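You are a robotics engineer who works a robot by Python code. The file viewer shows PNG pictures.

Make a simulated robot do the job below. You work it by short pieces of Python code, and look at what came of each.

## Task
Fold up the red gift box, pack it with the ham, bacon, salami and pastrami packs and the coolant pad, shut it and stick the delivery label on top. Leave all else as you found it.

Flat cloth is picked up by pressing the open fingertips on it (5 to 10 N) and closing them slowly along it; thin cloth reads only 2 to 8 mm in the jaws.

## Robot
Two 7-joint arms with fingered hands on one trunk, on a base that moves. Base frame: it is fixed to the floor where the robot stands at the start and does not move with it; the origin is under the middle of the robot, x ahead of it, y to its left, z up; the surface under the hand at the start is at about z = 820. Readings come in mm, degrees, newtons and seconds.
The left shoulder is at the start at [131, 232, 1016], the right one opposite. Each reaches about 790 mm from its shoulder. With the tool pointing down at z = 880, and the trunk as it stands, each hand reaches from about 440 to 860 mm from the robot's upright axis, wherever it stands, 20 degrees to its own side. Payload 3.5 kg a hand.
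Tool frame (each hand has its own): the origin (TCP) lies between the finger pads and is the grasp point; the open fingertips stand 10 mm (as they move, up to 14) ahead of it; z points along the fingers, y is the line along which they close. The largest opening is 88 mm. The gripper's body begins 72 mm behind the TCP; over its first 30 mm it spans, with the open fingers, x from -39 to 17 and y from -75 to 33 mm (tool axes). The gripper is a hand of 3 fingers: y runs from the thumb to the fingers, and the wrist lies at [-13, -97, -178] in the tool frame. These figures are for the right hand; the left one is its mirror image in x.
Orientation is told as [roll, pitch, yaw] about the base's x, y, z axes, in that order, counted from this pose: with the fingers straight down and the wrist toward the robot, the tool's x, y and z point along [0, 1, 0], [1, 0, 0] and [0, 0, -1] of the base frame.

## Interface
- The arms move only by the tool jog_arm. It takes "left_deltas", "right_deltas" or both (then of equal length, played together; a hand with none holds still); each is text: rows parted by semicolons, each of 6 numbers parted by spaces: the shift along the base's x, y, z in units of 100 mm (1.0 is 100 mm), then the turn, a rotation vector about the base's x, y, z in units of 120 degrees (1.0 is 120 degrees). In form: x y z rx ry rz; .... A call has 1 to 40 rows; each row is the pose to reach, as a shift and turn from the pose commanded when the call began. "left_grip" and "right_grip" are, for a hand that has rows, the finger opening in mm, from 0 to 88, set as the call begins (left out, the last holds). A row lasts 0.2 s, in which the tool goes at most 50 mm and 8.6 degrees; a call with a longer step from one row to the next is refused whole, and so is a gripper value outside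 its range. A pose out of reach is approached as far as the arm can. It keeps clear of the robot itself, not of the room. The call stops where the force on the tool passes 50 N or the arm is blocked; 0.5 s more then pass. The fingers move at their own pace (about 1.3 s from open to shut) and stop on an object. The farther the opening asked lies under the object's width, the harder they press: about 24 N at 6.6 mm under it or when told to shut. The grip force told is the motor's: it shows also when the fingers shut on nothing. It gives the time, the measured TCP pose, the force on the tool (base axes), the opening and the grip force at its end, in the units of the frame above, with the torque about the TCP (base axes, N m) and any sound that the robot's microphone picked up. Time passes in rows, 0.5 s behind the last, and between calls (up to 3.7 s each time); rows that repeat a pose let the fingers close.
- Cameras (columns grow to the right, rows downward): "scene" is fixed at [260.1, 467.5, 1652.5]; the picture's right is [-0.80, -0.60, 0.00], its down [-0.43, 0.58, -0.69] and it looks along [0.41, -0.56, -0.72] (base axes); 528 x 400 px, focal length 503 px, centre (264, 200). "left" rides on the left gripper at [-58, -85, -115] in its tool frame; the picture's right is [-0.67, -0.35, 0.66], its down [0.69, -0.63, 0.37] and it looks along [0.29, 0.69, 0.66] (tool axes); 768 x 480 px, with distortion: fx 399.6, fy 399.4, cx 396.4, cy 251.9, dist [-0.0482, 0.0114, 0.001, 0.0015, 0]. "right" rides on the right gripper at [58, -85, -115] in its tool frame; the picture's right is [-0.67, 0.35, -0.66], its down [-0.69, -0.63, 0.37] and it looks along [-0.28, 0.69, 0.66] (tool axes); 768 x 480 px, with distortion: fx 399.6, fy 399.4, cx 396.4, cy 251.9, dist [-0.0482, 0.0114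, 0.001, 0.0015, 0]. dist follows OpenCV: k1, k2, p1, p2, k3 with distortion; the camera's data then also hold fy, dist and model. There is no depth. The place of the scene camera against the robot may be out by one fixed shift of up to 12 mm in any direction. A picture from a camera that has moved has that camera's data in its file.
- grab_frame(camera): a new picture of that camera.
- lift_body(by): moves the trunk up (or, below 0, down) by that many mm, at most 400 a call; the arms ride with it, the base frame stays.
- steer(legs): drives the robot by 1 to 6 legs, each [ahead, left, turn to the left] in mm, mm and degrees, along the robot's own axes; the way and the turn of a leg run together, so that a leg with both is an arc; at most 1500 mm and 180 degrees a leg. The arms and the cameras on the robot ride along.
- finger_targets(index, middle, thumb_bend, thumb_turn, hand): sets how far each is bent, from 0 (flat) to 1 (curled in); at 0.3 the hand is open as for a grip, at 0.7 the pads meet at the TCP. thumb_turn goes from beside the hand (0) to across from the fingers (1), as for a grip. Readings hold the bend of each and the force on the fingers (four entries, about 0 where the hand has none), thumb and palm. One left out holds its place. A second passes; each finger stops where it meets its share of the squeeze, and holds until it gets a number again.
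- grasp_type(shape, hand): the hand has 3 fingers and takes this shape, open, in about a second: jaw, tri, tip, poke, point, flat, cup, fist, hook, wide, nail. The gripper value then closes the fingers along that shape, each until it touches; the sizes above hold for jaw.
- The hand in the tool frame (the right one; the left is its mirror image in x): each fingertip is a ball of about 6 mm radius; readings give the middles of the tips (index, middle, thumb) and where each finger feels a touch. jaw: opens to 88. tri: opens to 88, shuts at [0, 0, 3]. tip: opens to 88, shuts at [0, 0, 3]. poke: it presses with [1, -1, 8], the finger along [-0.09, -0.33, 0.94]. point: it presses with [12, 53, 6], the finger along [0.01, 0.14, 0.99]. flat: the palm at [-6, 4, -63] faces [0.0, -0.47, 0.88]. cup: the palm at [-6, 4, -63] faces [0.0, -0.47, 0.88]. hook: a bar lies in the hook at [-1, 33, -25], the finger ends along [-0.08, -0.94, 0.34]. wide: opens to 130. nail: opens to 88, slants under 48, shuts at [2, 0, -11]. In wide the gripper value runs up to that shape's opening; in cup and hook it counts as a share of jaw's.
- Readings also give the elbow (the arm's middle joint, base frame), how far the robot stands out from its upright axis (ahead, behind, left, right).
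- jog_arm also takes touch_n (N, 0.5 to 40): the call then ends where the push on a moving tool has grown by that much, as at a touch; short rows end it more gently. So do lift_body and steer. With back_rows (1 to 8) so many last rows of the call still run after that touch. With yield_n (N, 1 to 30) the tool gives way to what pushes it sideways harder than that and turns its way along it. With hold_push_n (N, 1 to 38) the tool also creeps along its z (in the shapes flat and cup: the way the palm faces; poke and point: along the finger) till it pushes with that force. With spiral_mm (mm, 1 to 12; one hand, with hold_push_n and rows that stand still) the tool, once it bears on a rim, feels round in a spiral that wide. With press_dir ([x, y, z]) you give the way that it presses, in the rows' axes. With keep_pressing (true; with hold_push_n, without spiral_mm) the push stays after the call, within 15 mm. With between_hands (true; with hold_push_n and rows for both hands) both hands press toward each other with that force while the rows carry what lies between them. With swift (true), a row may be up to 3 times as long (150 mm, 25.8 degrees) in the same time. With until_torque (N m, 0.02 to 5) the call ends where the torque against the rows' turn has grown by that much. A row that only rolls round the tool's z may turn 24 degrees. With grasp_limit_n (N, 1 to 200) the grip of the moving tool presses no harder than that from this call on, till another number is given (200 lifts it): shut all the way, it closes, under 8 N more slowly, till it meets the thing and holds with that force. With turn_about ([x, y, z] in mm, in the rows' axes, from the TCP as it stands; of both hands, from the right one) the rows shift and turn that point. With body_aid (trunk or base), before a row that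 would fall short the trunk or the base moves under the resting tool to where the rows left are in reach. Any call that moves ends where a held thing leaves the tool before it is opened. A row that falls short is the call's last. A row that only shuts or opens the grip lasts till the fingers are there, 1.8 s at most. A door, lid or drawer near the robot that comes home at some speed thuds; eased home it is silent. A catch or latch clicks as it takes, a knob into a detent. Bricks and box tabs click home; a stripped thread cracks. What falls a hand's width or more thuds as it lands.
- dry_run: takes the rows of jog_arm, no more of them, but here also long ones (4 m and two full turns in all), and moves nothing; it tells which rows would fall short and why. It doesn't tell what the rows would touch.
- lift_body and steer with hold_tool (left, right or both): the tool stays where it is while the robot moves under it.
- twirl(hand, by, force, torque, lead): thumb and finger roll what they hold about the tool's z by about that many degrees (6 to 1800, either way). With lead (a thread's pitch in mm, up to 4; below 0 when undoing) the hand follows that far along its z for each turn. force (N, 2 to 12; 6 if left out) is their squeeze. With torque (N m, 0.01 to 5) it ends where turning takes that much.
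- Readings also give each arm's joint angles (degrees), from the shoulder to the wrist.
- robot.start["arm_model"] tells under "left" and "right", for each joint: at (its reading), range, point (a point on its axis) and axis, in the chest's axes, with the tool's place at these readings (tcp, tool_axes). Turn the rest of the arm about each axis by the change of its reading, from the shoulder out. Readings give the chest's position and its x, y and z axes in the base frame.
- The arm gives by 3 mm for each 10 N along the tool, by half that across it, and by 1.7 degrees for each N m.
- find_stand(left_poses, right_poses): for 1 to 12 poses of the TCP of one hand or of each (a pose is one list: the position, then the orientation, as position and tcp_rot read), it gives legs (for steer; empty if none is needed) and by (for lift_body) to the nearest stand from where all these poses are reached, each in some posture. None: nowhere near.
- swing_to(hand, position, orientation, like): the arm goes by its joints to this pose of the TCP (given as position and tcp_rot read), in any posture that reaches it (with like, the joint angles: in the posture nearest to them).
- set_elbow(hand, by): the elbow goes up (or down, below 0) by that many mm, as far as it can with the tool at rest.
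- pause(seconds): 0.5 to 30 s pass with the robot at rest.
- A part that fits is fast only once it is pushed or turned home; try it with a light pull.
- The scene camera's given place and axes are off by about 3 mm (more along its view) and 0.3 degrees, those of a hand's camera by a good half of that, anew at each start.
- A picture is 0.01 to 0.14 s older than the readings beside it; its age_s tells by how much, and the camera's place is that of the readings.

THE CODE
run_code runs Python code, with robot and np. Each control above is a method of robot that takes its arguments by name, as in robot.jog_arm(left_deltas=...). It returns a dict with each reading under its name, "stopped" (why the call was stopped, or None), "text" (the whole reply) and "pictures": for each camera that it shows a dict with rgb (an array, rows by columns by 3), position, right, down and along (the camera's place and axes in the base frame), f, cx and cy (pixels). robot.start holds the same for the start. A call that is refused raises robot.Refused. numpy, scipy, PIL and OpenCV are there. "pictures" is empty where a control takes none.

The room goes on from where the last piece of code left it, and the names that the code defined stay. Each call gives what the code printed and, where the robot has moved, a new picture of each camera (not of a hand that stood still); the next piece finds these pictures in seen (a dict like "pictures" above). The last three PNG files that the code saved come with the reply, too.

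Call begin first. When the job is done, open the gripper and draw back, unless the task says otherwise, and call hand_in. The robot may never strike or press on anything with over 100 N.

Request:
begin()

```text
The code runs in /workdir/runs/start0.
t: 0.0
left_position: [483.7, 164.0, 1009.6]
left_tcp_rot: [0.1, 0.1, 0.1]
left_contact_force: [0.7, -0.3, -0.1]
left_wrist_torque: [0.01, 0.0, 0.01]
left_width: 87.6
left_grip_force: 0.1
left_shape: jaw
left_bend: [0.3, 0.3, 0.3, 0.97]
left_finger forces: [0.0, 0.0, 0.0, 0.1, 0.0, 0.0]
left_fingertips: [[-5.3, 49.0, 2.2], [9.0, 50.9, 2.3], [-0.1, -50.3, 1.0]]
left_joint angles: [113.3, 77.2, -54.1, 127.6, 124.6, -117.9, 116.1]
left_elbow: [322.4, 445.1, 1112.1]
right_position: [505.7, -290.3, 1092.8]
right_tcp_rot: [-0.1, 0.0, 0.0]
right_contact_force: [-0.1, 0.1, 0.7]
right_wrist_torque: [0.01, -0.02, -0.04]
right_width: 87.6
right_grip_force: 0.1
right_shape: jaw
right_bend: [0.3, 0.3, 0.3, 0.97]
right_finger forces: [0.1, 0.0, 0.0, 0.0, 0.1, 0.1]
right_fingertips: [[6.2, 48.7, 2.4], [-8.4, 49.9, 2.5], [-0.4, -49.6, 1.9]]
right_joint angles: [113.7, 93.4, -49.1, 110.7, -125.3, 117.0, -172.4]
right_elbow: [247.7, -491.6, 1119.6]
trunk travel left (down, up): [-100.0, 355.0]
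robot x, y, heading: [-2.4, -1.0, -0.1]
stands out: [570.0, 241.0, 511.0, 557.0]
chest position: [71.5, 0.0, 1009.4]
chest axes: [[0.9448, 0.0001, -0.3275], [0.0, 1.0, 0.0004], [0.3275, -0.0004, 0.9448]]
at 0 s; pictures: scene, right, left
```

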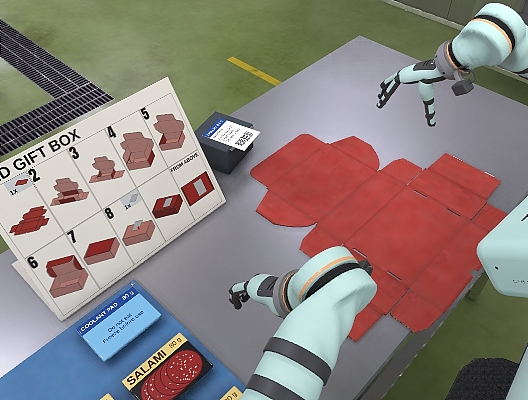

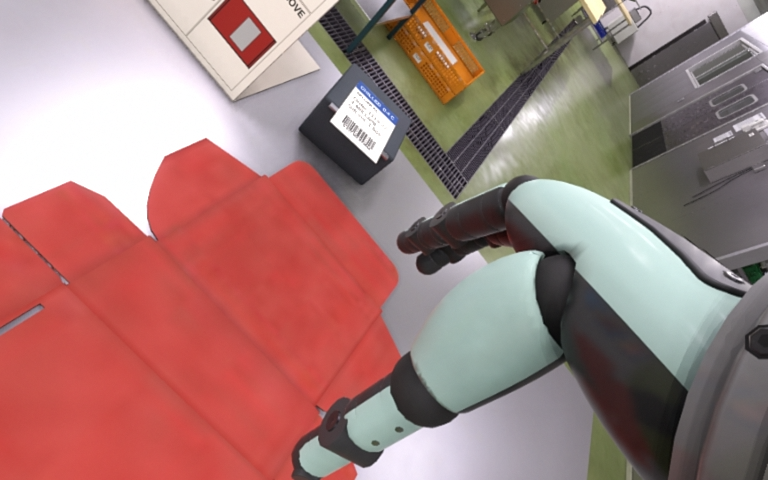

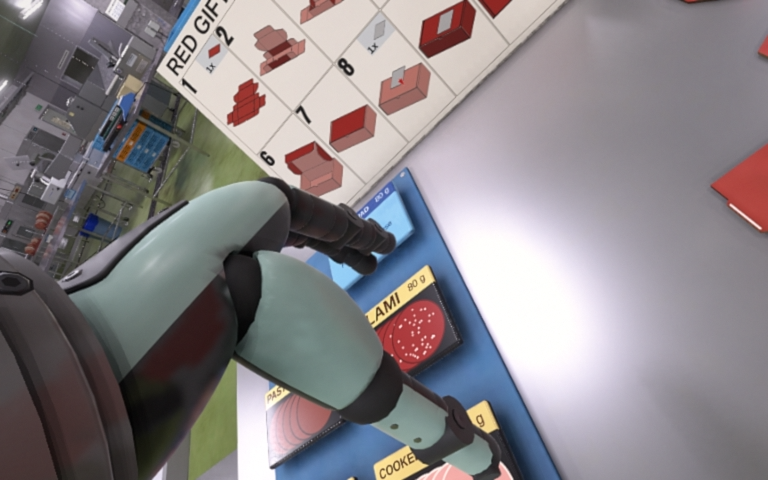

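```python
import numpy as np, cv2
from PIL import Image
print(robot.start.keys())
P=robot.start['pictures']
for k,v in P.items():
    print(k,{a:(b if a!='rgb' else b.shape) for a,b in v.items()})
print(robot.start['arm_model'])
def save(img,name,crop=None,s=1):
    if crop: img=img[crop[1]:crop[3],crop[0]:crop[2]]
    if s!=1: img=cv2.resize(img,None,fx=s,fy=s,interpolation=cv2.INTER_CUBIC)
    Image.fromarray(img).save(name)
save(P['scene']['rgb'],'a.png',(0,60,260,330),4)
save(P['scene']['rgb'],'b.png',(220,100,528,360),4)
save(P['left']['rgb'],'c.png',(150,0,570,210),3)
```

```text
dict_keys(['stopped', 'text', 't', 'left_position', 'left_tcp_rot', 'left_contact_force', 'left_wrist_torque', 'left_width', 'left_grip_force', 'left_shape', 'left_bend', 'left_finger forces', 'left_fingertips', 'left_joint angles', 'left_elbow', 'right_position', 'right_tcp_rot', 'right_contact_force', 'right_wrist_torque', 'right_width', 'right_grip_force', 'right_shape', 'right_bend', 'right_finger forces', 'right_fingertips', 'right_joint angles', 'right_elbow', 'trunk travel left (down, up)', 'robot x, y, heading', 'stands out', 'chest position', 'chest axes', 'pictures', 'arm_model'])
scene {'position': array([ 260.1,  467.5, 1652.5]), 'right': array([-0.8027, -0.5964,  0.    ]), 'down': array([-0.4307,  0.5797, -0.6917]), 'along': array([ 0.4126, -0.5552, -0.7221]), 'f': 502.7, 'cx': 264.0, 'cy': 200.0, 'age_s': 0.035, 'rgb': (400, 528, 3)}
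right {'position': array([ 422.3, -233.3, 1209.5]), 'right': array([ 0.3495, -0.6702,  0.6547]), 'down': array([-0.6307, -0.6851, -0.3645]), 'along': array([ 0.6929, -0.2856, -0.6621]), 'f': 399.6, 'cx': 396.4, 'cy': 251.9, 'fy': 399.4, 'dist': array([-0.0482,  0.0114,  0.001 ,  0.0015,  0.    ]), 'model': 'radial', 'age_s': 0.047, 'rgb': (480, 768, 3)}
left {'position': array([ 400.8,  105.5, 1126.1]), 'right': array([-0.3494, -0.6695, -0.6554]), 'down': array([-0.6301,  0.6857, -0.3645]), 'along': array([ 0.6935,  0.2856, -0.6615]), 'f': 399.6, 'cx': 396.4, 'cy': 251.9, 'fy': 399.4, 'dist': array([-0.0482,  0.0114,  0.001 ,  0.0015,  0.    ]), 'model': 'radial', 'age_s': 0.046, 'rgb': (480, 768, 3)}
{'left': {'at': [113.28, 77.21, -54.14, 127.55, 124.57, -117.94, 116.06], 'range': [[-66.0, 170.0], [-23.0, 147.0], [-147.0, 147.0], [2.0, 144.0], [-164.0, 164.0], [-164.0, 164.0], [-172.0, 172.0]], 'point': [[35.5, 173.4, 0.1], [53.7, 232.6, 26.7], [95.0, 302.1, 67.0], [203.2, 446.1, 180.2], [225.2, 364.2, 225.2], [234.3, 176.3, 274.2], [280.0, 176.3, 243.7]], 'axis': [[0.0011, -0.9554, -0.2952], [-0.399, -0.2711, 0.876], [-0.4573, -0.7692, -0.4463], [0.789, -0.1193, -0.6027], [-0.0467, 0.9665, -0.2524], [-0.8478, 0.38, -0.3698], [-0.8319, 0.0001, 0.5549]], 'slides': [False, False, False, False, False, False, False], 'tcp': [384.5, 163.6, 138.4], 'tool_axes': [[-0.0003, 1.0, -0.0005], [0.9438, 0.0004, 0.3305], [0.3305, -0.0004, -0.9438]]}, 'right': {'at': [113.69, 93.43, -49.14, 110.73, -125.33, 116.95, -172.39], 'range': [[-66.0, 170.0], [-23.0, 147.0], [-147.0, 147.0], [2.0, 144.0], [-164.0, 164.0], [-164.0, 164.0], [-172.0, 172.0]], 'point': [[35.5, -172.6, 0.2], [53.6, -231.8, 27.0], [73.1, -313.0, 61.3], [130.4, -490.0, 164.5], [168.2, -443.4, 239.3], [227.2, -302.2,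 359.2], [273.0, -302.2, 328.6]], 'axis': [[-0.0014, -0.9552, 0.2959], [0.4055, -0.271, -0.873], [0.2162, -0.8996, 0.3796], [-0.8877, -0.0192, 0.46], [0.3037, 0.7265, 0.6164], [0.352, 0.8582, -0.3735], [0.8317, 0.0, -0.5553]], 'slides': [False, False, False, False, False, False, False], 'tcp': [377.3, -289.5, 223.3], 'tool_axes': [[-0.0003, 1.0, -0.0005], [0.944, 0.0005, 0.33], [0.3301, -0.0003, -0.944]]}}
at 0 s; pictures: a.png, b.png, c.png
```

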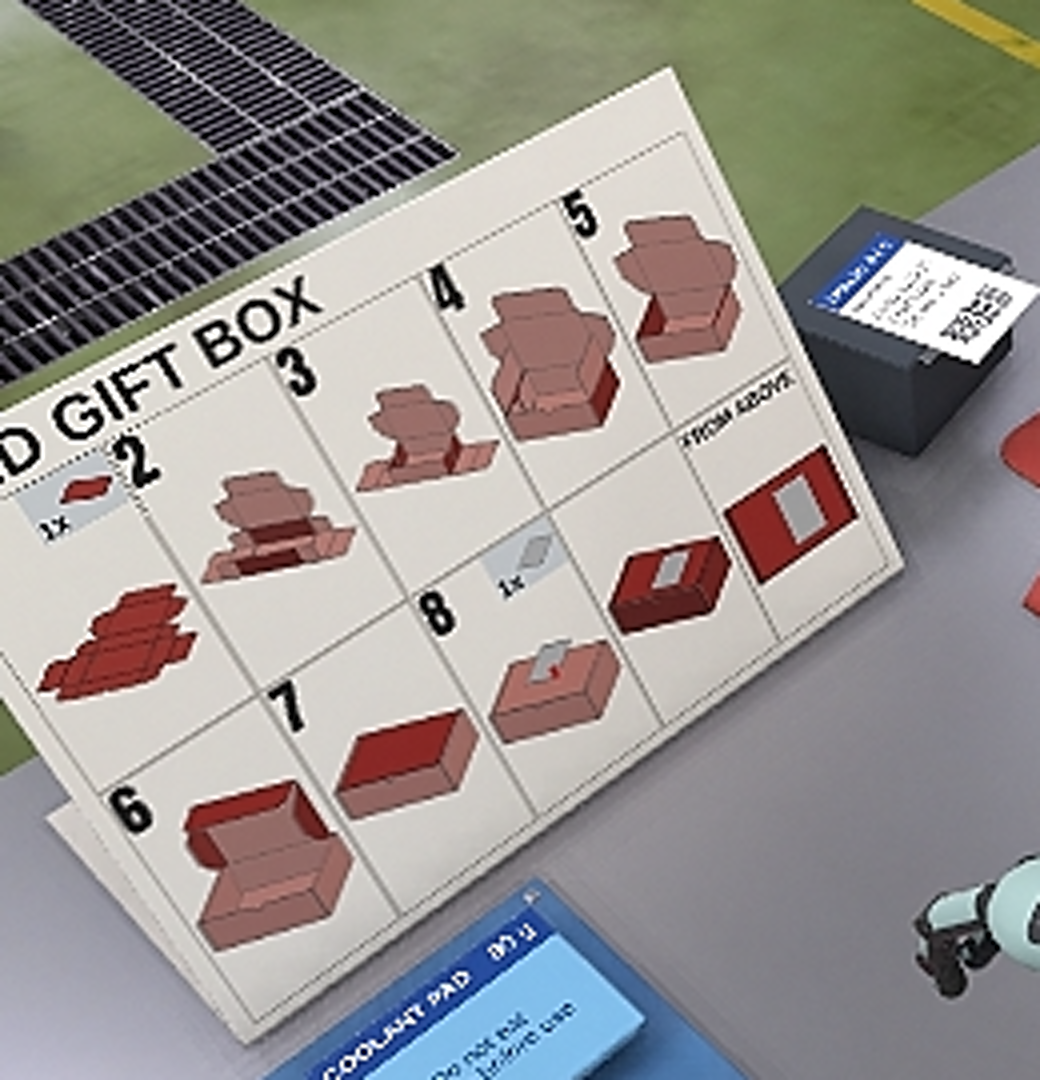

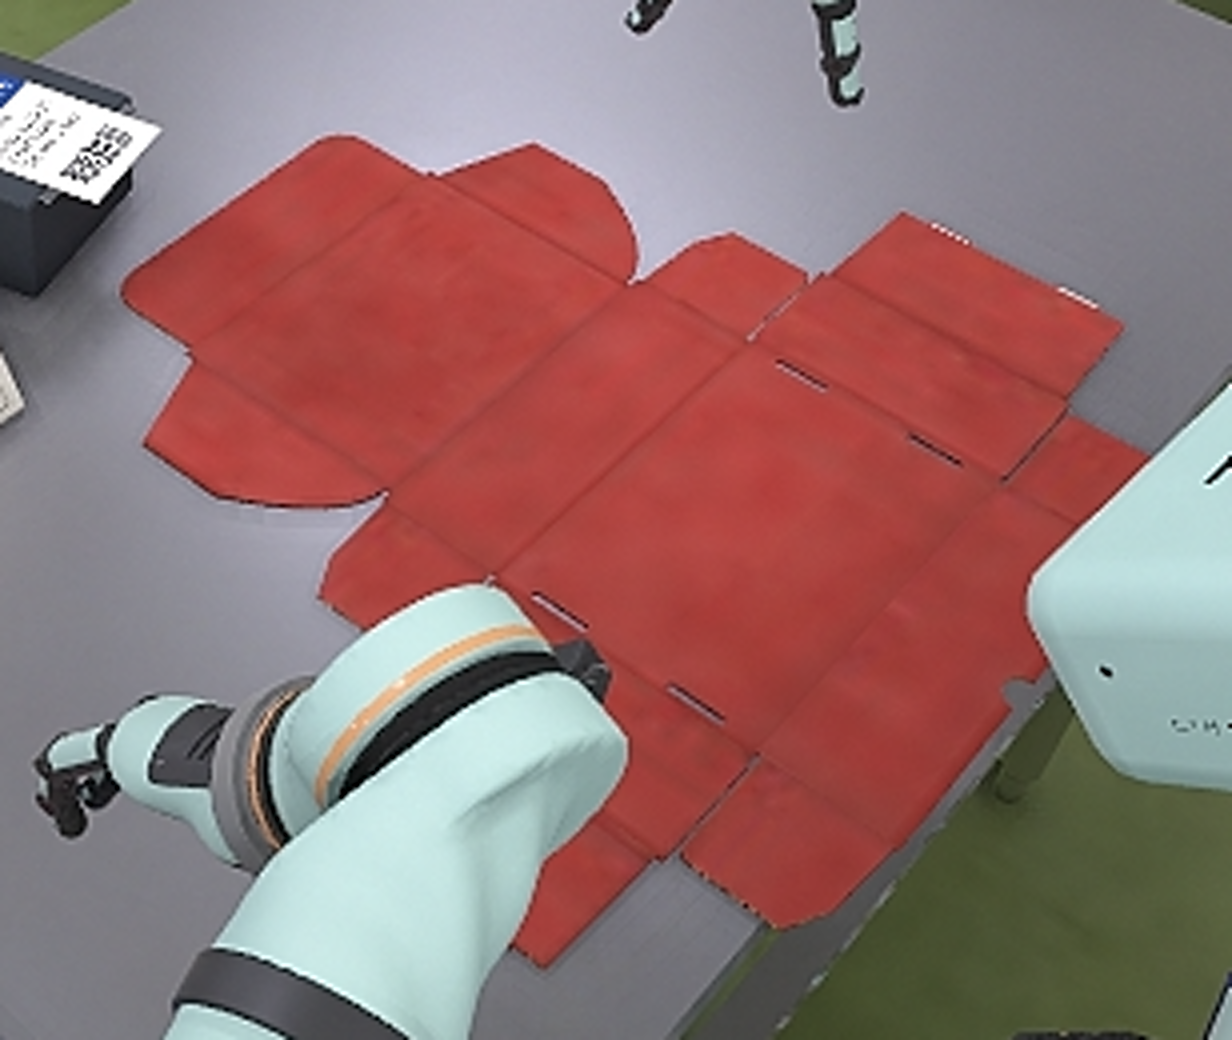

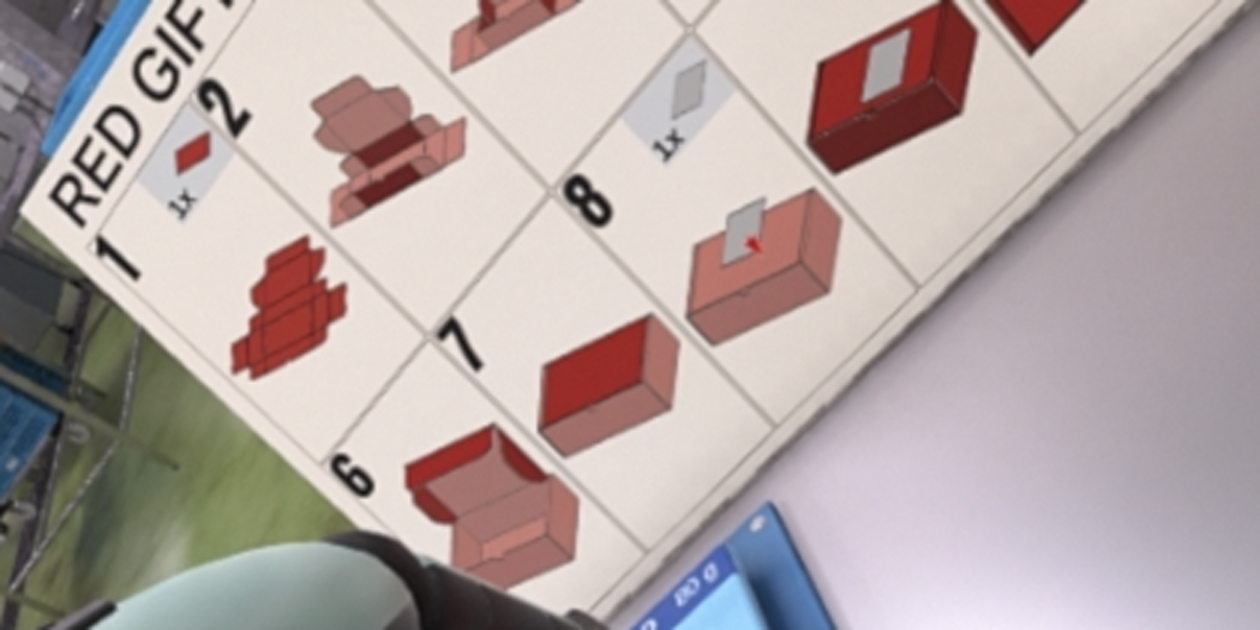

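```python
from scipy.spatial.transform import Rotation as Rot
def proj(cam,pts):
    pts=np.atleast_2d(np.array(pts,float))
    d=pts-np.array(cam['position'])
    x=d@cam['right'];y=d@cam['down'];z=d@cam['along']
    x=x/z;y=y/z
    if 'dist' in cam:
        k1,k2,p1,p2,k3=cam['dist'];r2=x*x+y*y
        rad=1+k1*r2+k2*r2*r2+k3*r2**3
        xd=x*rad+2*p1*x*y+p2*(r2+2*x*x); yd=y*rad+p1*(r2+2*y*y)+2*p2*x*y
        x,y=xd,yd
    u=cam['f']*x+cam['cx'];v=cam.get('fy',cam['f'])*y+cam['cy']
    u=np.where(z>1,u,-1e4)
    return np.stack([u,v],-1)
def ray(cam,u,v):
    x=(u-cam['cx'])/cam['f'];y=(v-cam['cy'])/cam.get('fy',cam['f'])
    if 'dist' in cam:
        p=cv2.undistortPoints(np.array([[[x,y]]],float),np.eye(3),np.array(cam['dist'],float))[0,0];x,y=p
    d=x*np.array(cam['right'])+y*np.array(cam['down'])+np.array(cam['along'])
    return d/np.linalg.norm(d)
def onz(cam,u,v,z):
    d=ray(cam,u,v);p=np.array(cam['position']);return p+d*(z-p[2])/d[2]
def tri(obs):
    A=np.zeros((3,3));b=np.zeros(3)
    for cam,u,v in obs:
        d=ray(cam,u,v);M=np.eye(3)-np.outer(d,d);A+=M;b+=M@np.array(cam['position'])
    p=np.linalg.solve(A,b)
    e=[np.linalg.norm(np.cross(p-np.array(c['position']),ray(c,u,v))) for c,u,v in obs]
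    return p,e
def topview(cam,z,xr=(200,900),yr=(-450,550),s=1.2,grid=50,name=None):
    # image: up = +x, left = +y
    H=int((xr[1]-xr[0])*s);W=int((yr[1]-yr[0])*s)
    X=xr[1]-(np.arange(H)+.0)/s;Y=yr[1]-(np.arange(W)+.0)/s
    XX,YY=np.meshgrid(X,Y,indexing='ij')
    uv=proj(cam,np.stack([XX.ravel(),YY.ravel(),np.full(XX.size,z)],-1)).reshape(H,W,2).astype(np.float32)
    im=cv2.remap(cam['rgb'],uv[...,0],uv[...,1],cv2.INTER_CUBIC)
    im=np.ascontiguousarray(im)
    if grid:
        ov=im.copy()
        for x in np.arange(np.ceil(xr[0]/grid)*grid,xr[1],grid):
            r=int(round((xr[1]-x)*s));cv2.line(ov,(0,r),(W,r),(255,255,0),1)
        for y in np.arange(np.ceil(yr[0]/grid)*grid,yr[1],grid):
            c=int(round((yr[1]-y)*s));cv2.line(ov,(c,0),(c,H),(255,255,0),1)
        im=cv2.addWeighted(ov,.35,im,.65,0)
        for x in np.arange(np.ceil(xr[0]/grid)*grid,xr[1],grid):
            r=int(round((xr[1]-x)*s));cv2.putText(im,str(int(x)),(2,r-2),0,.4,(0,255,255),1)
        for y in np.arange(np.ceil(yr[0]/grid)*grid,yr[1],grid):
            c=int(round((yr[1]-y)*s));cv2.putText(im,str(int(y)),(c+2,12),0,.4,(0,255,255),1)
    if name: Image.fromarray(im).save(name)
    return im
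topview(P['scene'],820,name='a.png',yr=(-500,600));
topview(P['right'],820,name='b.png',yr=(-500,600));
topview(P['left'],820,name='c.png',yr=(-300,800));
```

```text
at 0 s; pictures: a.png, b.png, c.png
```

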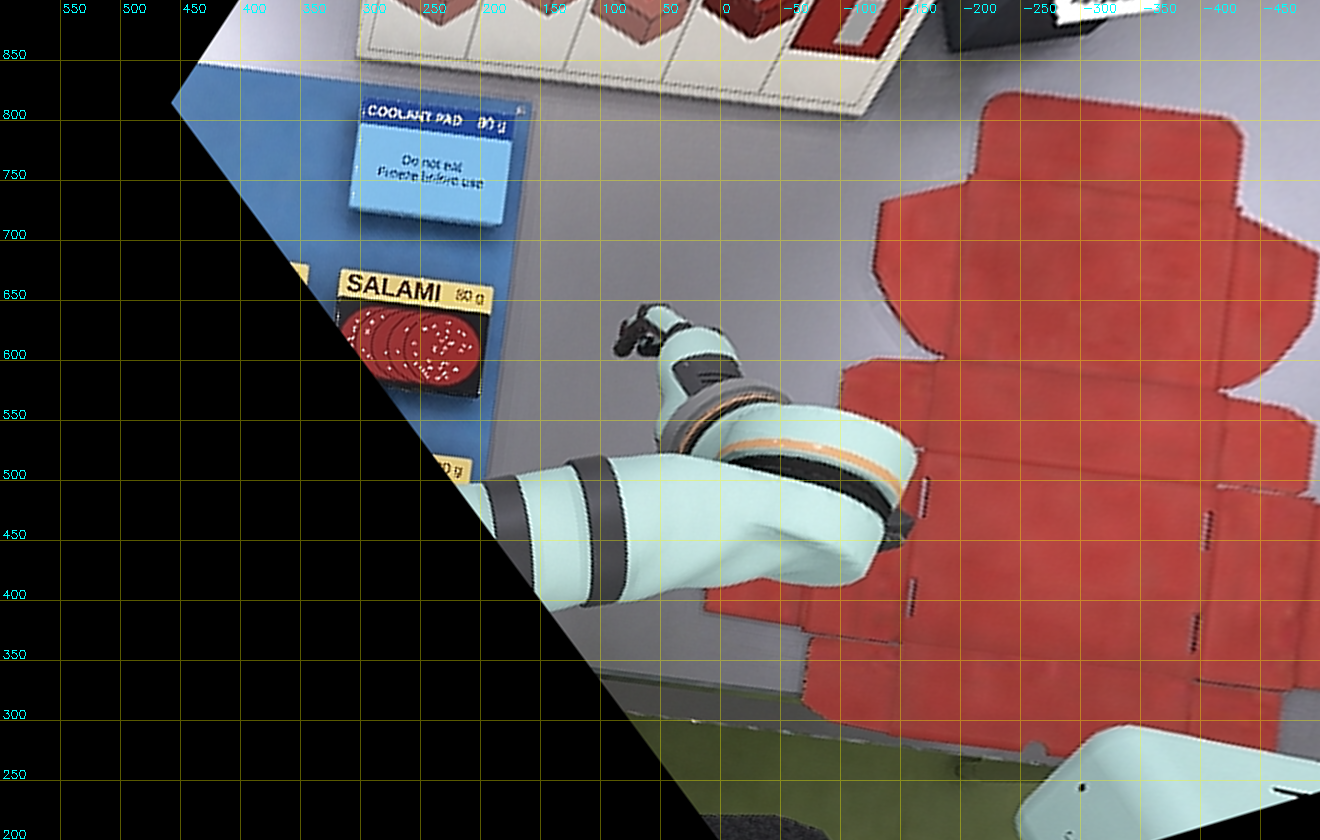

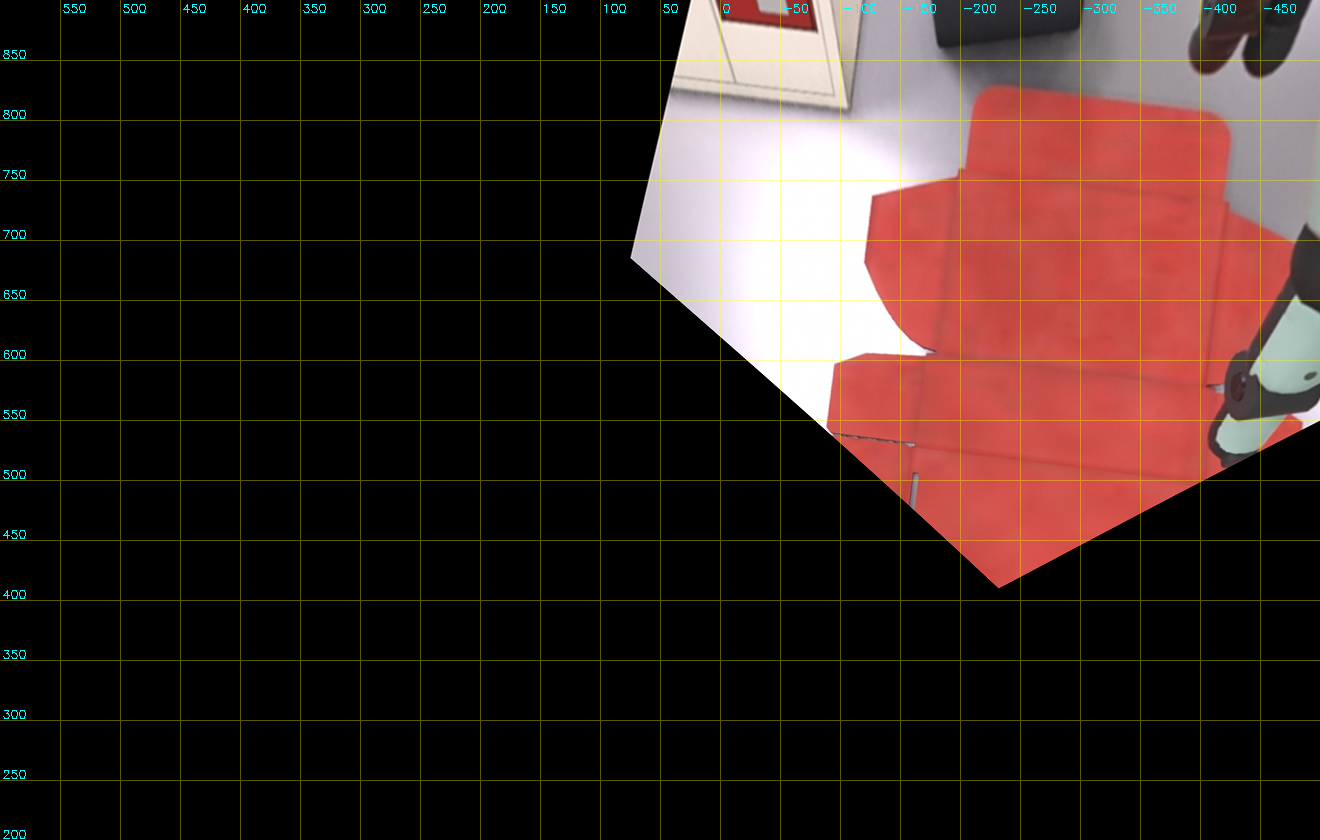

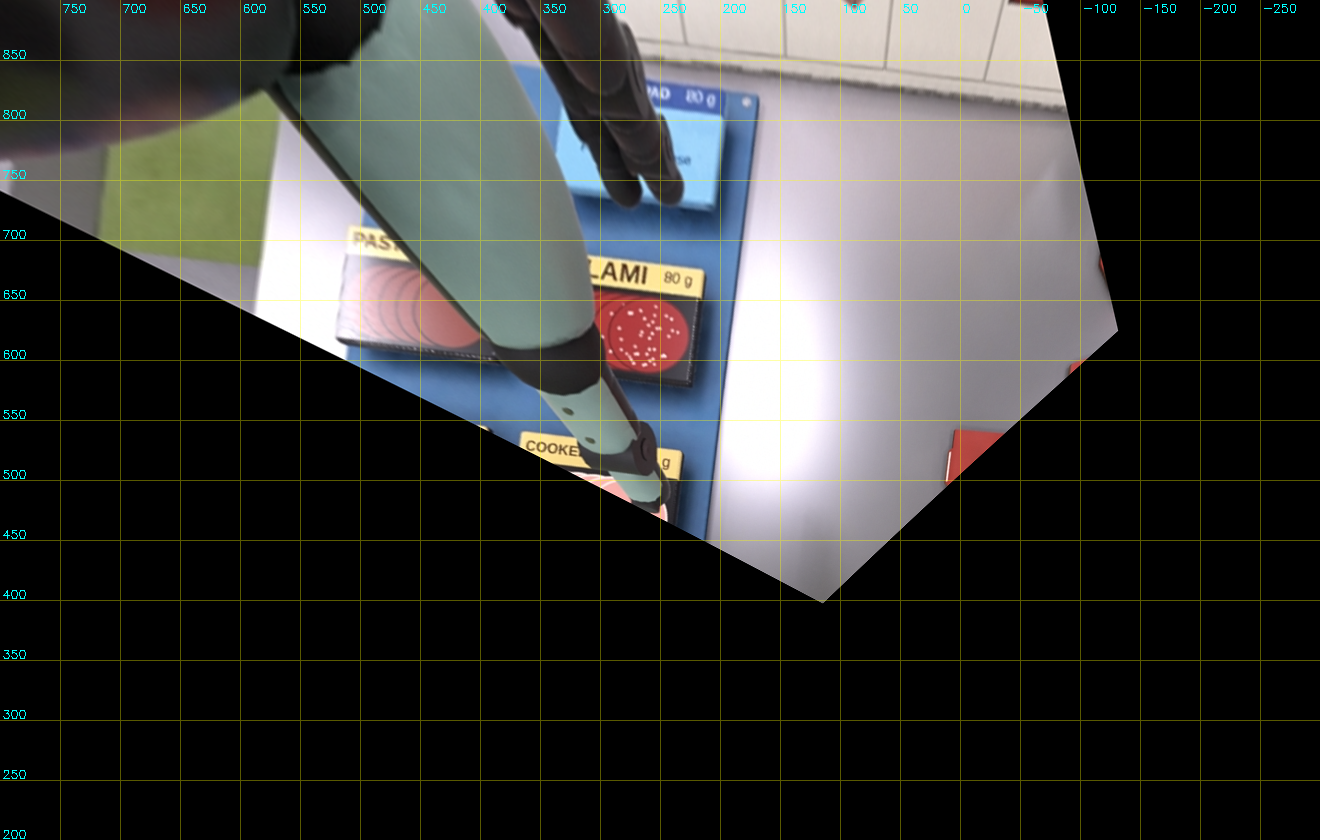

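```python
R0=np.array([[0,1,0],[1,0,0],[0,0,-1.]])
def RPY(r,p,y): return Rot.from_euler('xyz',[r,p,y],degrees=True).as_matrix()@R0
def toRPY(R): return Rot.from_matrix(R@R0.T).as_euler('xyz',degrees=True)
def RV(ax,deg): 
    ax=np.array(ax,float);return Rot.from_rotvec(ax/np.linalg.norm(ax)*np.radians(deg)).as_matrix()
np.set_printoptions(precision=1,suppress=True,linewidth=150)
S={'last':robot.start}
def meas(h,r=None):
    r=r or S['last'];return np.array(r[h+'_position'],float),RPY(*r[h+'_tcp_rot'])
cmd={h:meas(h) for h in('left','right')}
def sync(*hs):
    for h in hs or ('left','right'): cmd[h]=meas(h)
def rep(r,hs=('left','right'),full=False):
    if r.get('stopped'): print('STOPPED:',r['stopped'])
    for k in r:
        if 'sound' in k or 'heard' in k: print(k,r[k])
    for h in hs:
        print(h[0].upper(),'p',np.array(r[h+'_position']),'rpy',np.array(r[h+'_tcp_rot']),'F',np.array(r[h+'_contact_force']),'w',r[h+'_width'],'g',r[h+'_grip_force'],'ff',r[h+'_finger forces'], ('q',r[h+'_joint angles'],'el',r[h+'_elbow']) if full else '')
def do(name,quiet=False,**kw):
    r=getattr(robot,name)(**kw);S['last']=r
    if name in('steer','lift_body','swing_to'): sync()
    if not quiet: rep(r)
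    return r
def interp(p0,Ra,p1,Rb,n):
    rv=Rot.from_matrix(Rb@Ra.T).as_rotvec()
    return [(p0+(p1-p0)*k/n,Rot.from_rotvec(rv*k/n).as_matrix()@Ra) for k in range(1,n+1)]
def nsteps(a,b,mm,dg):
    return max(1,int(np.ceil(max(np.linalg.norm(b[0]-a[0])/mm,np.degrees(Rot.from_matrix(b[1]@a[1].T).magnitude())/dg)-1e-6)))
def rowtxt(h,poses):
    p0,Ra=cmd[h]
    return '; '.join(' '.join('%.5f'%v for v in np.r_[(p-p0)/100,np.degrees(Rot.from_matrix(R@Ra.T).as_rotvec())/120]) for p,R in poses)
def plan(L,Rr,mm,dg):
    W={h:w for h,w in(('left',L),('right',Rr)) if w is not None}
    for h in W:
        if isinstance(W[h],tuple): W[h]=[W[h]]
        W[h]=[(np.array(cmd[h][0] if p is None else p,float),cmd[h][1] if R is None else R) for p,R in W[h]]
    n=max(len(w) for w in W.values())
    for h in W: W[h]=W[h]+[W[h][-1]]*(n-len(W[h]))
    out={h:[] for h in W};prev={h:cmd[h] for h in W}
    for i in range(n):
        k=max(nsteps(prev[h],W[h][i],mm,dg) for h in W)
        for h in W: out[h]+=interp(*prev[h],*W[h][i],k);prev[h]=W[h][i]
    return out
def move(L=None,R=None,mm=35,dg=7,hold=0,quiet=False,**kw):
    out=plan(L,R,mm,dg)
    for h in out: out[h]+= [out[h][-1]]*hold
    n=len(next(iter(out.values())))
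    for i in range(0,n,40):
        a={h+'_deltas':rowtxt(h,out[h][i:i+40]) for h in out}
        r=robot.jog_arm(**a,**kw);S['last']=r
        if r['stopped'] or any(k in kw for k in('hold_push_n','yield_n')):
            sync(*out.keys())
            if r['stopped']: break
        else:
            for h in out:
                cmd[h]=out[h][i:i+40][-1]
                e=np.linalg.norm(meas(h)[0]-cmd[h][0]);ea=np.degrees(Rot.from_matrix(meas(h)[1]@cmd[h][1].T).magnitude())
                if e>8 or ea>4: print('OFF',h,round(e,1),round(ea,1)); print(r['text'][:300]); sync(h)
    if not quiet: rep(r,list(out.keys()))
    return r
def dry(L=None,R=None,mm=80,dg=20):
    out=plan(L,R,mm,dg)
    r=robot.dry_run(**{h+'_deltas':rowtxt(h,out[h][:40]) for h in out});print(r['text']);return r
def grab(c):
    r=robot.grab_frame(camera=c);return r['pictures'][c]
r=move(L=([560,130,1080],RPY(0,-25,-25)))
print(r['text'])
```

```text
L p [ 560.7  129.7 1083. ] rpy [  0.  -24.9 -25. ] F [-0.7 -0.9  0.2] w 87.6 g 0.0 ff [0.1, 0.0, 0.0, 0.0, 0.1, 0.0] 
t: 2.4
left_position: [560.7, 129.7, 1083.0]
left_tcp_rot: [0.0, -24.9, -25.0]
left_contact_force: [-0.7, -0.9, 0.2]
left_wrist_torque: [0.03, -0.04, -0.03]
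left_width: 87.6
left_grip_force: 0.0
left_shape: jaw
left_bend: [0.3, 0.3, 0.3, 0.97]
left_finger forces: [0.1, 0.0, 0.0, 0.0, 0.1, 0.0]
left_fingertips: [[-5.3, 49.0, 2.2], [9.0, 50.9, 2.3], [-0.1, -50.3, 1.0]]
left_joint angles: [96.3, 71.5, -32.0, 120.0, 96.0, -91.6, 74.2]
left_elbow: [340.5, 447.5, 1059.4]
right_position: [505.8, -290.3, 1092.8]
right_tcp_rot: [-0.1, 0.0, 0.0]
right_contact_force: [-0.2, -0.7, -0.3]
right_wrist_torque: [-0.01, 0.04, -0.03]
right_width: 87.6
right_grip_force: 0.1
right_shape: jaw
right_bend: [0.3, 0.3, 0.3, 0.97]
right_finger forces: [0.1, 0.0, 0.1, 0.0, 0.0, 0.0]
right_fingertips: [[6.2, 48.7, 2.4], [-8.4, 49.9, 2.5], [-0.4, -49.6, 1.9]]
right_joint angles: [113.7, 93.4, -49.2, 110.7, -125.3, 117.0, -172.4]
right_elbow: [247.7, -491.6, 1119.6]
left joints allow a turn about the tool's z of: [100.0, -70.0]
trunk travel left (down, up): [-100.0, 355.0]
robot x, y, heading: [-2.4, -1.0, -0.1]
stands out: [617.0, 241.0, 518.0, 557.0]
chest position: [71.6, 0.1, 1009.4]
chest axes: [[0.9448, 0.0001, -0.3276], [0.0, 1.0, 0.0003], [0.3276, -0.0003, 0.9448]]
at 2 s; pictures: scene, left
```

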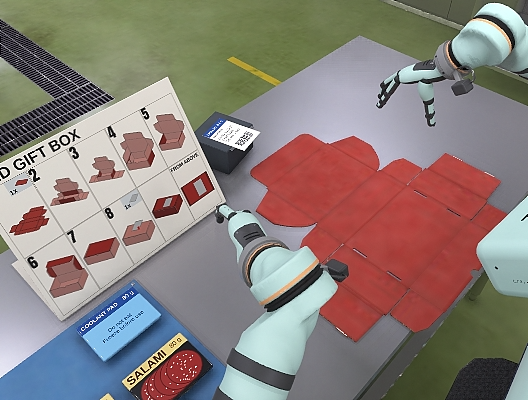

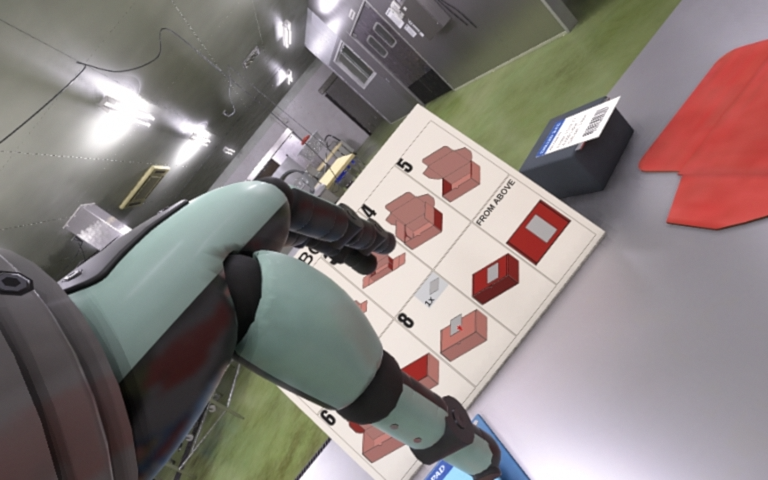

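```python
c1=seen['left']
r=move(L=([740,270,1040],RPY(0,-10,-25)))
c2=r['pictures']['left']
sc=P['scene']
# card corners
pA,e=tri([(sc,225.5,201.5),(c1,604,234)]);print(pA,e)
pB,e=tri([(sc,167.5,77),(c1,417,104)]);print(pB,e)
pC=onz(sc,61.5,321,pA[2]);print(pC)
def planeview(cam,o,ex,ey,w,h,s=3,name=None):
    U,V=np.meshgrid(np.arange(int(w*s))/s,np.arange(int(h*s))/s)
    pts=o+U[...,None]*ex+V[...,None]*ey
    uv=proj(cam,pts.reshape(-1,3)).reshape(*U.shape,2).astype(np.float32)
    im=cv2.remap(cam['rgb'],uv[...,0],uv[...,1],cv2.INTER_CUBIC)
    if name: Image.fromarray(im).save(name)
    return im
ex=(pA-pC);w=np.linalg.norm(ex);ex/=w;ey=pA-pB;h=np.linalg.norm(ey);ey/=h
planeview(c2,pB-ex*w,ex,ey,w,h,3.5,'a.png');
```

```text
L p [ 740.7  268.3 1041.2] rpy [ -0.1 -10.  -25.4] F [-0.5 -0.5 -0.4] w 87.6 g 0.0 ff [0.0, 0.0, 0.0, 0.0, 0.0, 0.0] 
Traceback (most recent call last):
  File "code4", line 4, in <module>
    c2=r['pictures']['left']
       ~~~~~~~~~~~~~^^^^^^^^
KeyError: 'left'
at 4 s; pictures: scene, left
```

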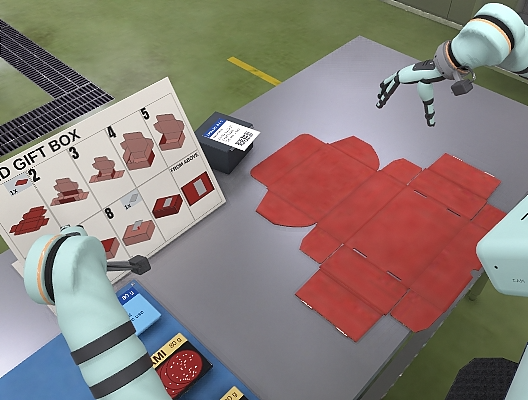

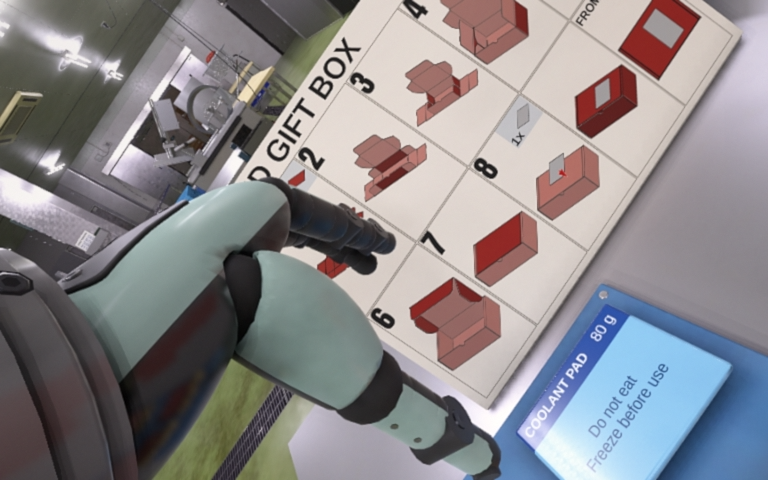

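```python
c2=seen['left'];sc2=seen['scene']
sc=P['scene']
pA,e=tri([(sc,225.5,201.5),(c1,604,234),(c2,742,32)]);print(pA,e)
pB,e=tri([(sc,167.5,77),(c1,417,104)]);print(pB,e)
pC,e=tri([(sc,61.5,321),(c2,488,409)]);print(pC,e)
def planeview(cam,o,ex,ey,w,h,s=3,name=None):
    U,V=np.meshgrid(np.arange(int(w*s))/s,np.arange(int(h*s))/s)
    pts=o+U[...,None]*ex+V[...,None]*ey
    uv=proj(cam,pts.reshape(-1,3)).reshape(*U.shape,2).astype(np.float32)
    im=cv2.remap(cam['rgb'],uv[...,0],uv[...,1],cv2.INTER_CUBIC)
    if name: Image.fromarray(im).save(name)
    return im
ex=(pA-pC);w=np.linalg.norm(ex);ex/=w;ey=pA-pB;h=np.linalg.norm(ey);ey/=h
planeview(c2,pB-ex*w,ex,ey,w,h,3.5,'a.png');
r=move(L=([725,120,1050],RPY(0,-10,-25)))
c3=grab('left')
planeview(c3,pB-ex*w,ex,ey,w,h,3.5,'b.png');
```

```text
[ 802.8 -104.9  826.2] [np.float64(7.40745573045123), np.float64(4.886005305022296), np.float64(2.879514907475907)]
[ 944.7 -120.9 1088.4] [np.float64(4.503925974202095), np.float64(4.503925974202089)]
[836.4 307.9 845.4] [np.float64(1.629425889715147), np.float64(1.6294258897151075)]
L p [ 725.5  120.9 1054.5] rpy [ -0.1 -10.  -25.1] F [0.  0.  0.4] w 87.6 g 0.0 ff [0.0, 0.1, 0.0, 0.0, 0.0, 0.0]
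at 6 s; pictures: scene, left, a.png, b.png
```

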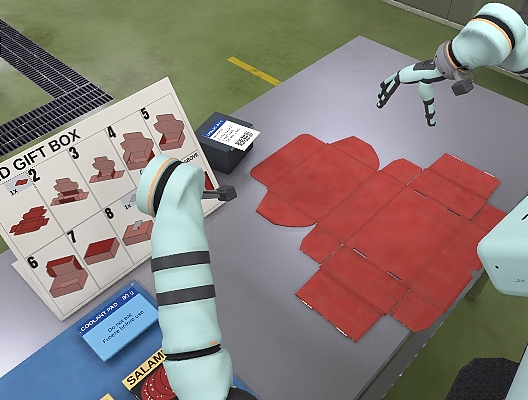

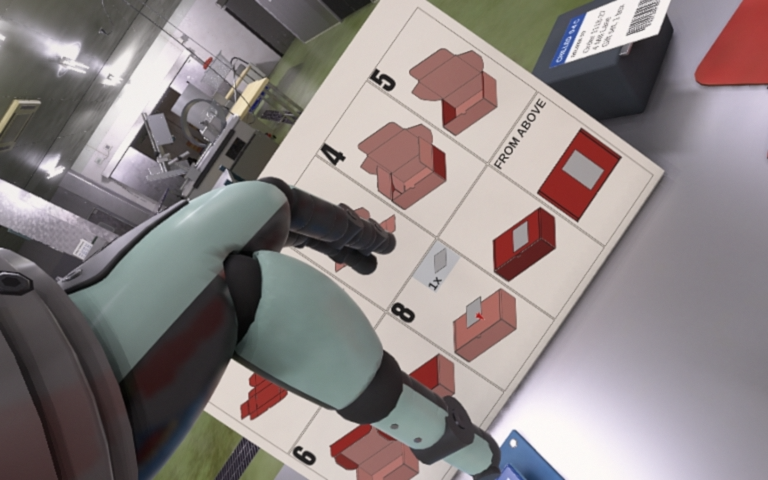

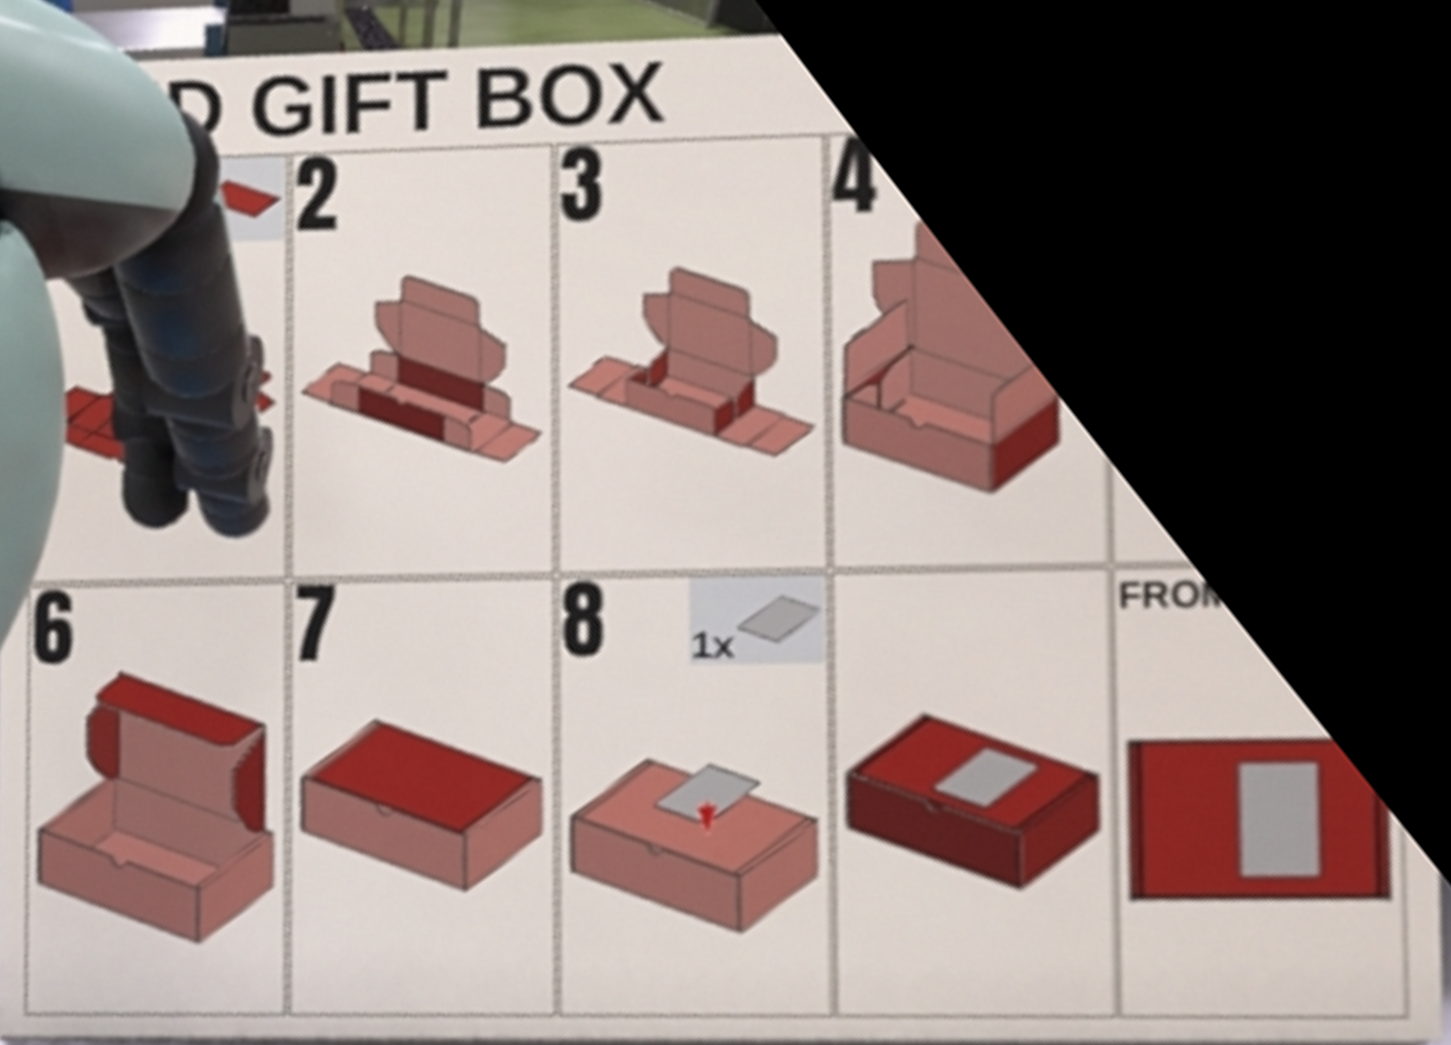

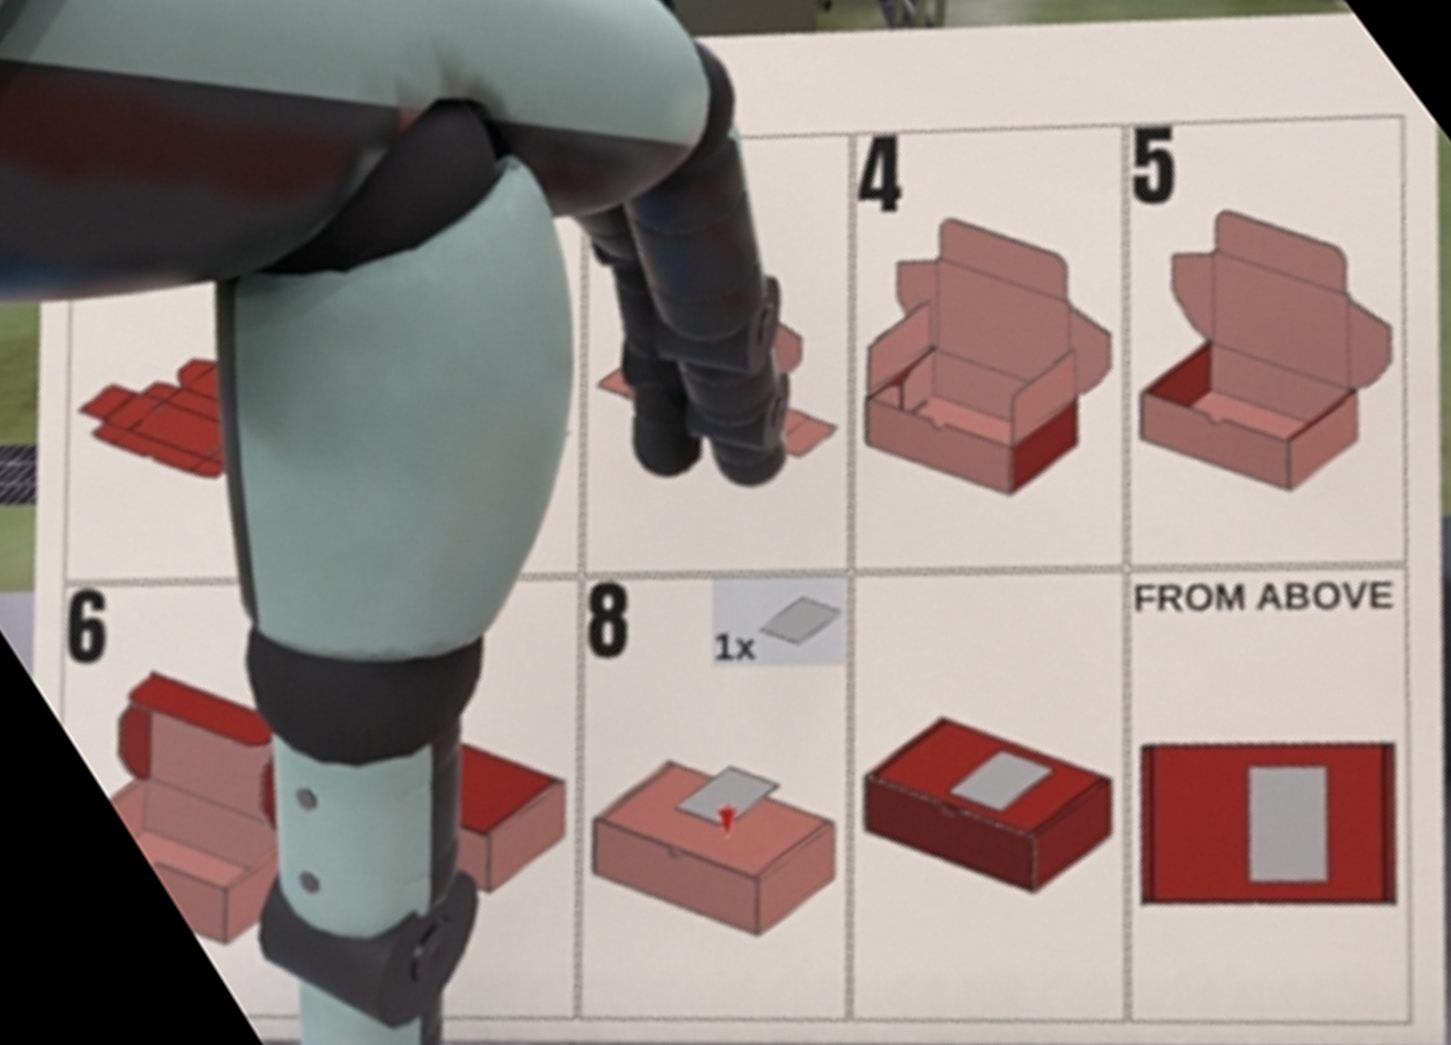

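```python
r=move(L=([520,260,1080],RPY(0,0,0)))
dry(R=([330,-480,1090],RPY(0,0,-100)))
dry(L=([330,480,1090],RPY(0,0,100)))
```

```text
L p [ 519.3  261.5 1083.3] rpy [ 0.   0.  -0.1] F [-0.1  0.   0.9] w 87.6 g 0.0 ff [0.0, 0.0, 0.1, 0.1, 0.1, 0.0] 
right hand would fall short: row 4, 5, 6 (row 4: joint 5, 6 at its end (1 is at the shoulder); short by 44.0 mm and 16.0 degrees; another posture of the arm reaches the last pose; with body_aid the robot looks for a place from which the rows are in reach)
right fingertips at the last pose, as now bent (base frame): [[326.0, -529.0, 1089.0], [312.0, -527.0, 1088.0], [338.0, -430.0, 1091.0]]
left hand would fall short: row 3, 4, 5 (row 3: joint 1, 5, 6 at its end (1 is at the shoulder); short by 15.0 mm and 5.0 degrees; another posture of the arm reaches the last pose; with body_aid the robot looks for a place from which the rows are in reach)
left fingertips at the last pose, as now bent (base frame): [[326.0, 528.0, 1091.0], [312.0, 527.0, 1090.0], [339.0, 430.0, 1091.0]]
at 9 s; pictures: scene, left
```

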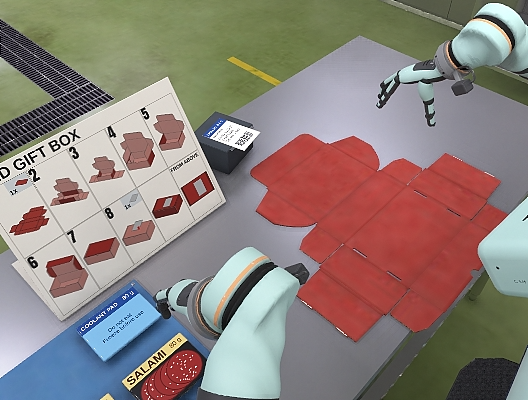

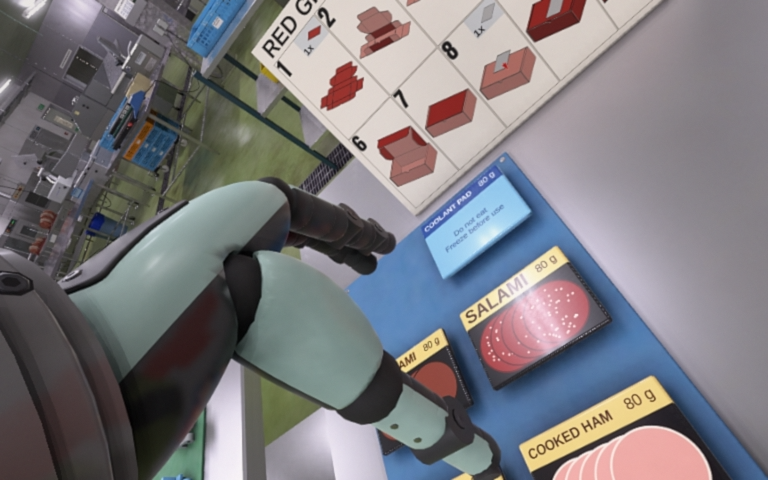

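```python
dry(R=([400,-520,1090],RPY(0,10,-65)))
r=move(R=([400,-520,1090],RPY(0,10,-65)))
rep(r,full=True)
```

```text
every row is in reach
right fingertips at the last pose, as now bent (base frame): [[424.0, -561.0, 1081.0], [412.0, -568.0, 1080.0], [378.0, -475.0, 1099.0]]
R p [ 400.  -520.8 1089.1] rpy [  0.2  10.1 -65.2] F [ 0.8 -0.3  0.1] w 87.7 g 0.0 ff [0.0, 0.0, 0.0, 0.0, 0.1, 0.0] 
L p [ 519.5  262.  1083.2] rpy [0. 0. 0.] F [ 0.2 -0.2  0. ] w 87.6 g 0.1 ff [0.1, 0.0, 0.0, 0.0, 0.1, 0.0] ('q', [111.2, 87.1, -46.3, 110.7, 130.8, -119.8, 91.8], 'el', [279.3, 475.8, 1113.8])
R p [ 400.  -520.8 1089.1] rpy [  0.2  10.1 -65.2] F [ 0.8 -0.3  0.1] w 87.7 g 0.0 ff [0.0, 0.0, 0.0, 0.0, 0.1, 0.0] ('q', [89.5, 120.2, -37.2, 98.7, -149.3, 147.7, -171.3], 'el', [119.4, -515.6, 1128.0])
at 11 s; pictures: scene, right
```

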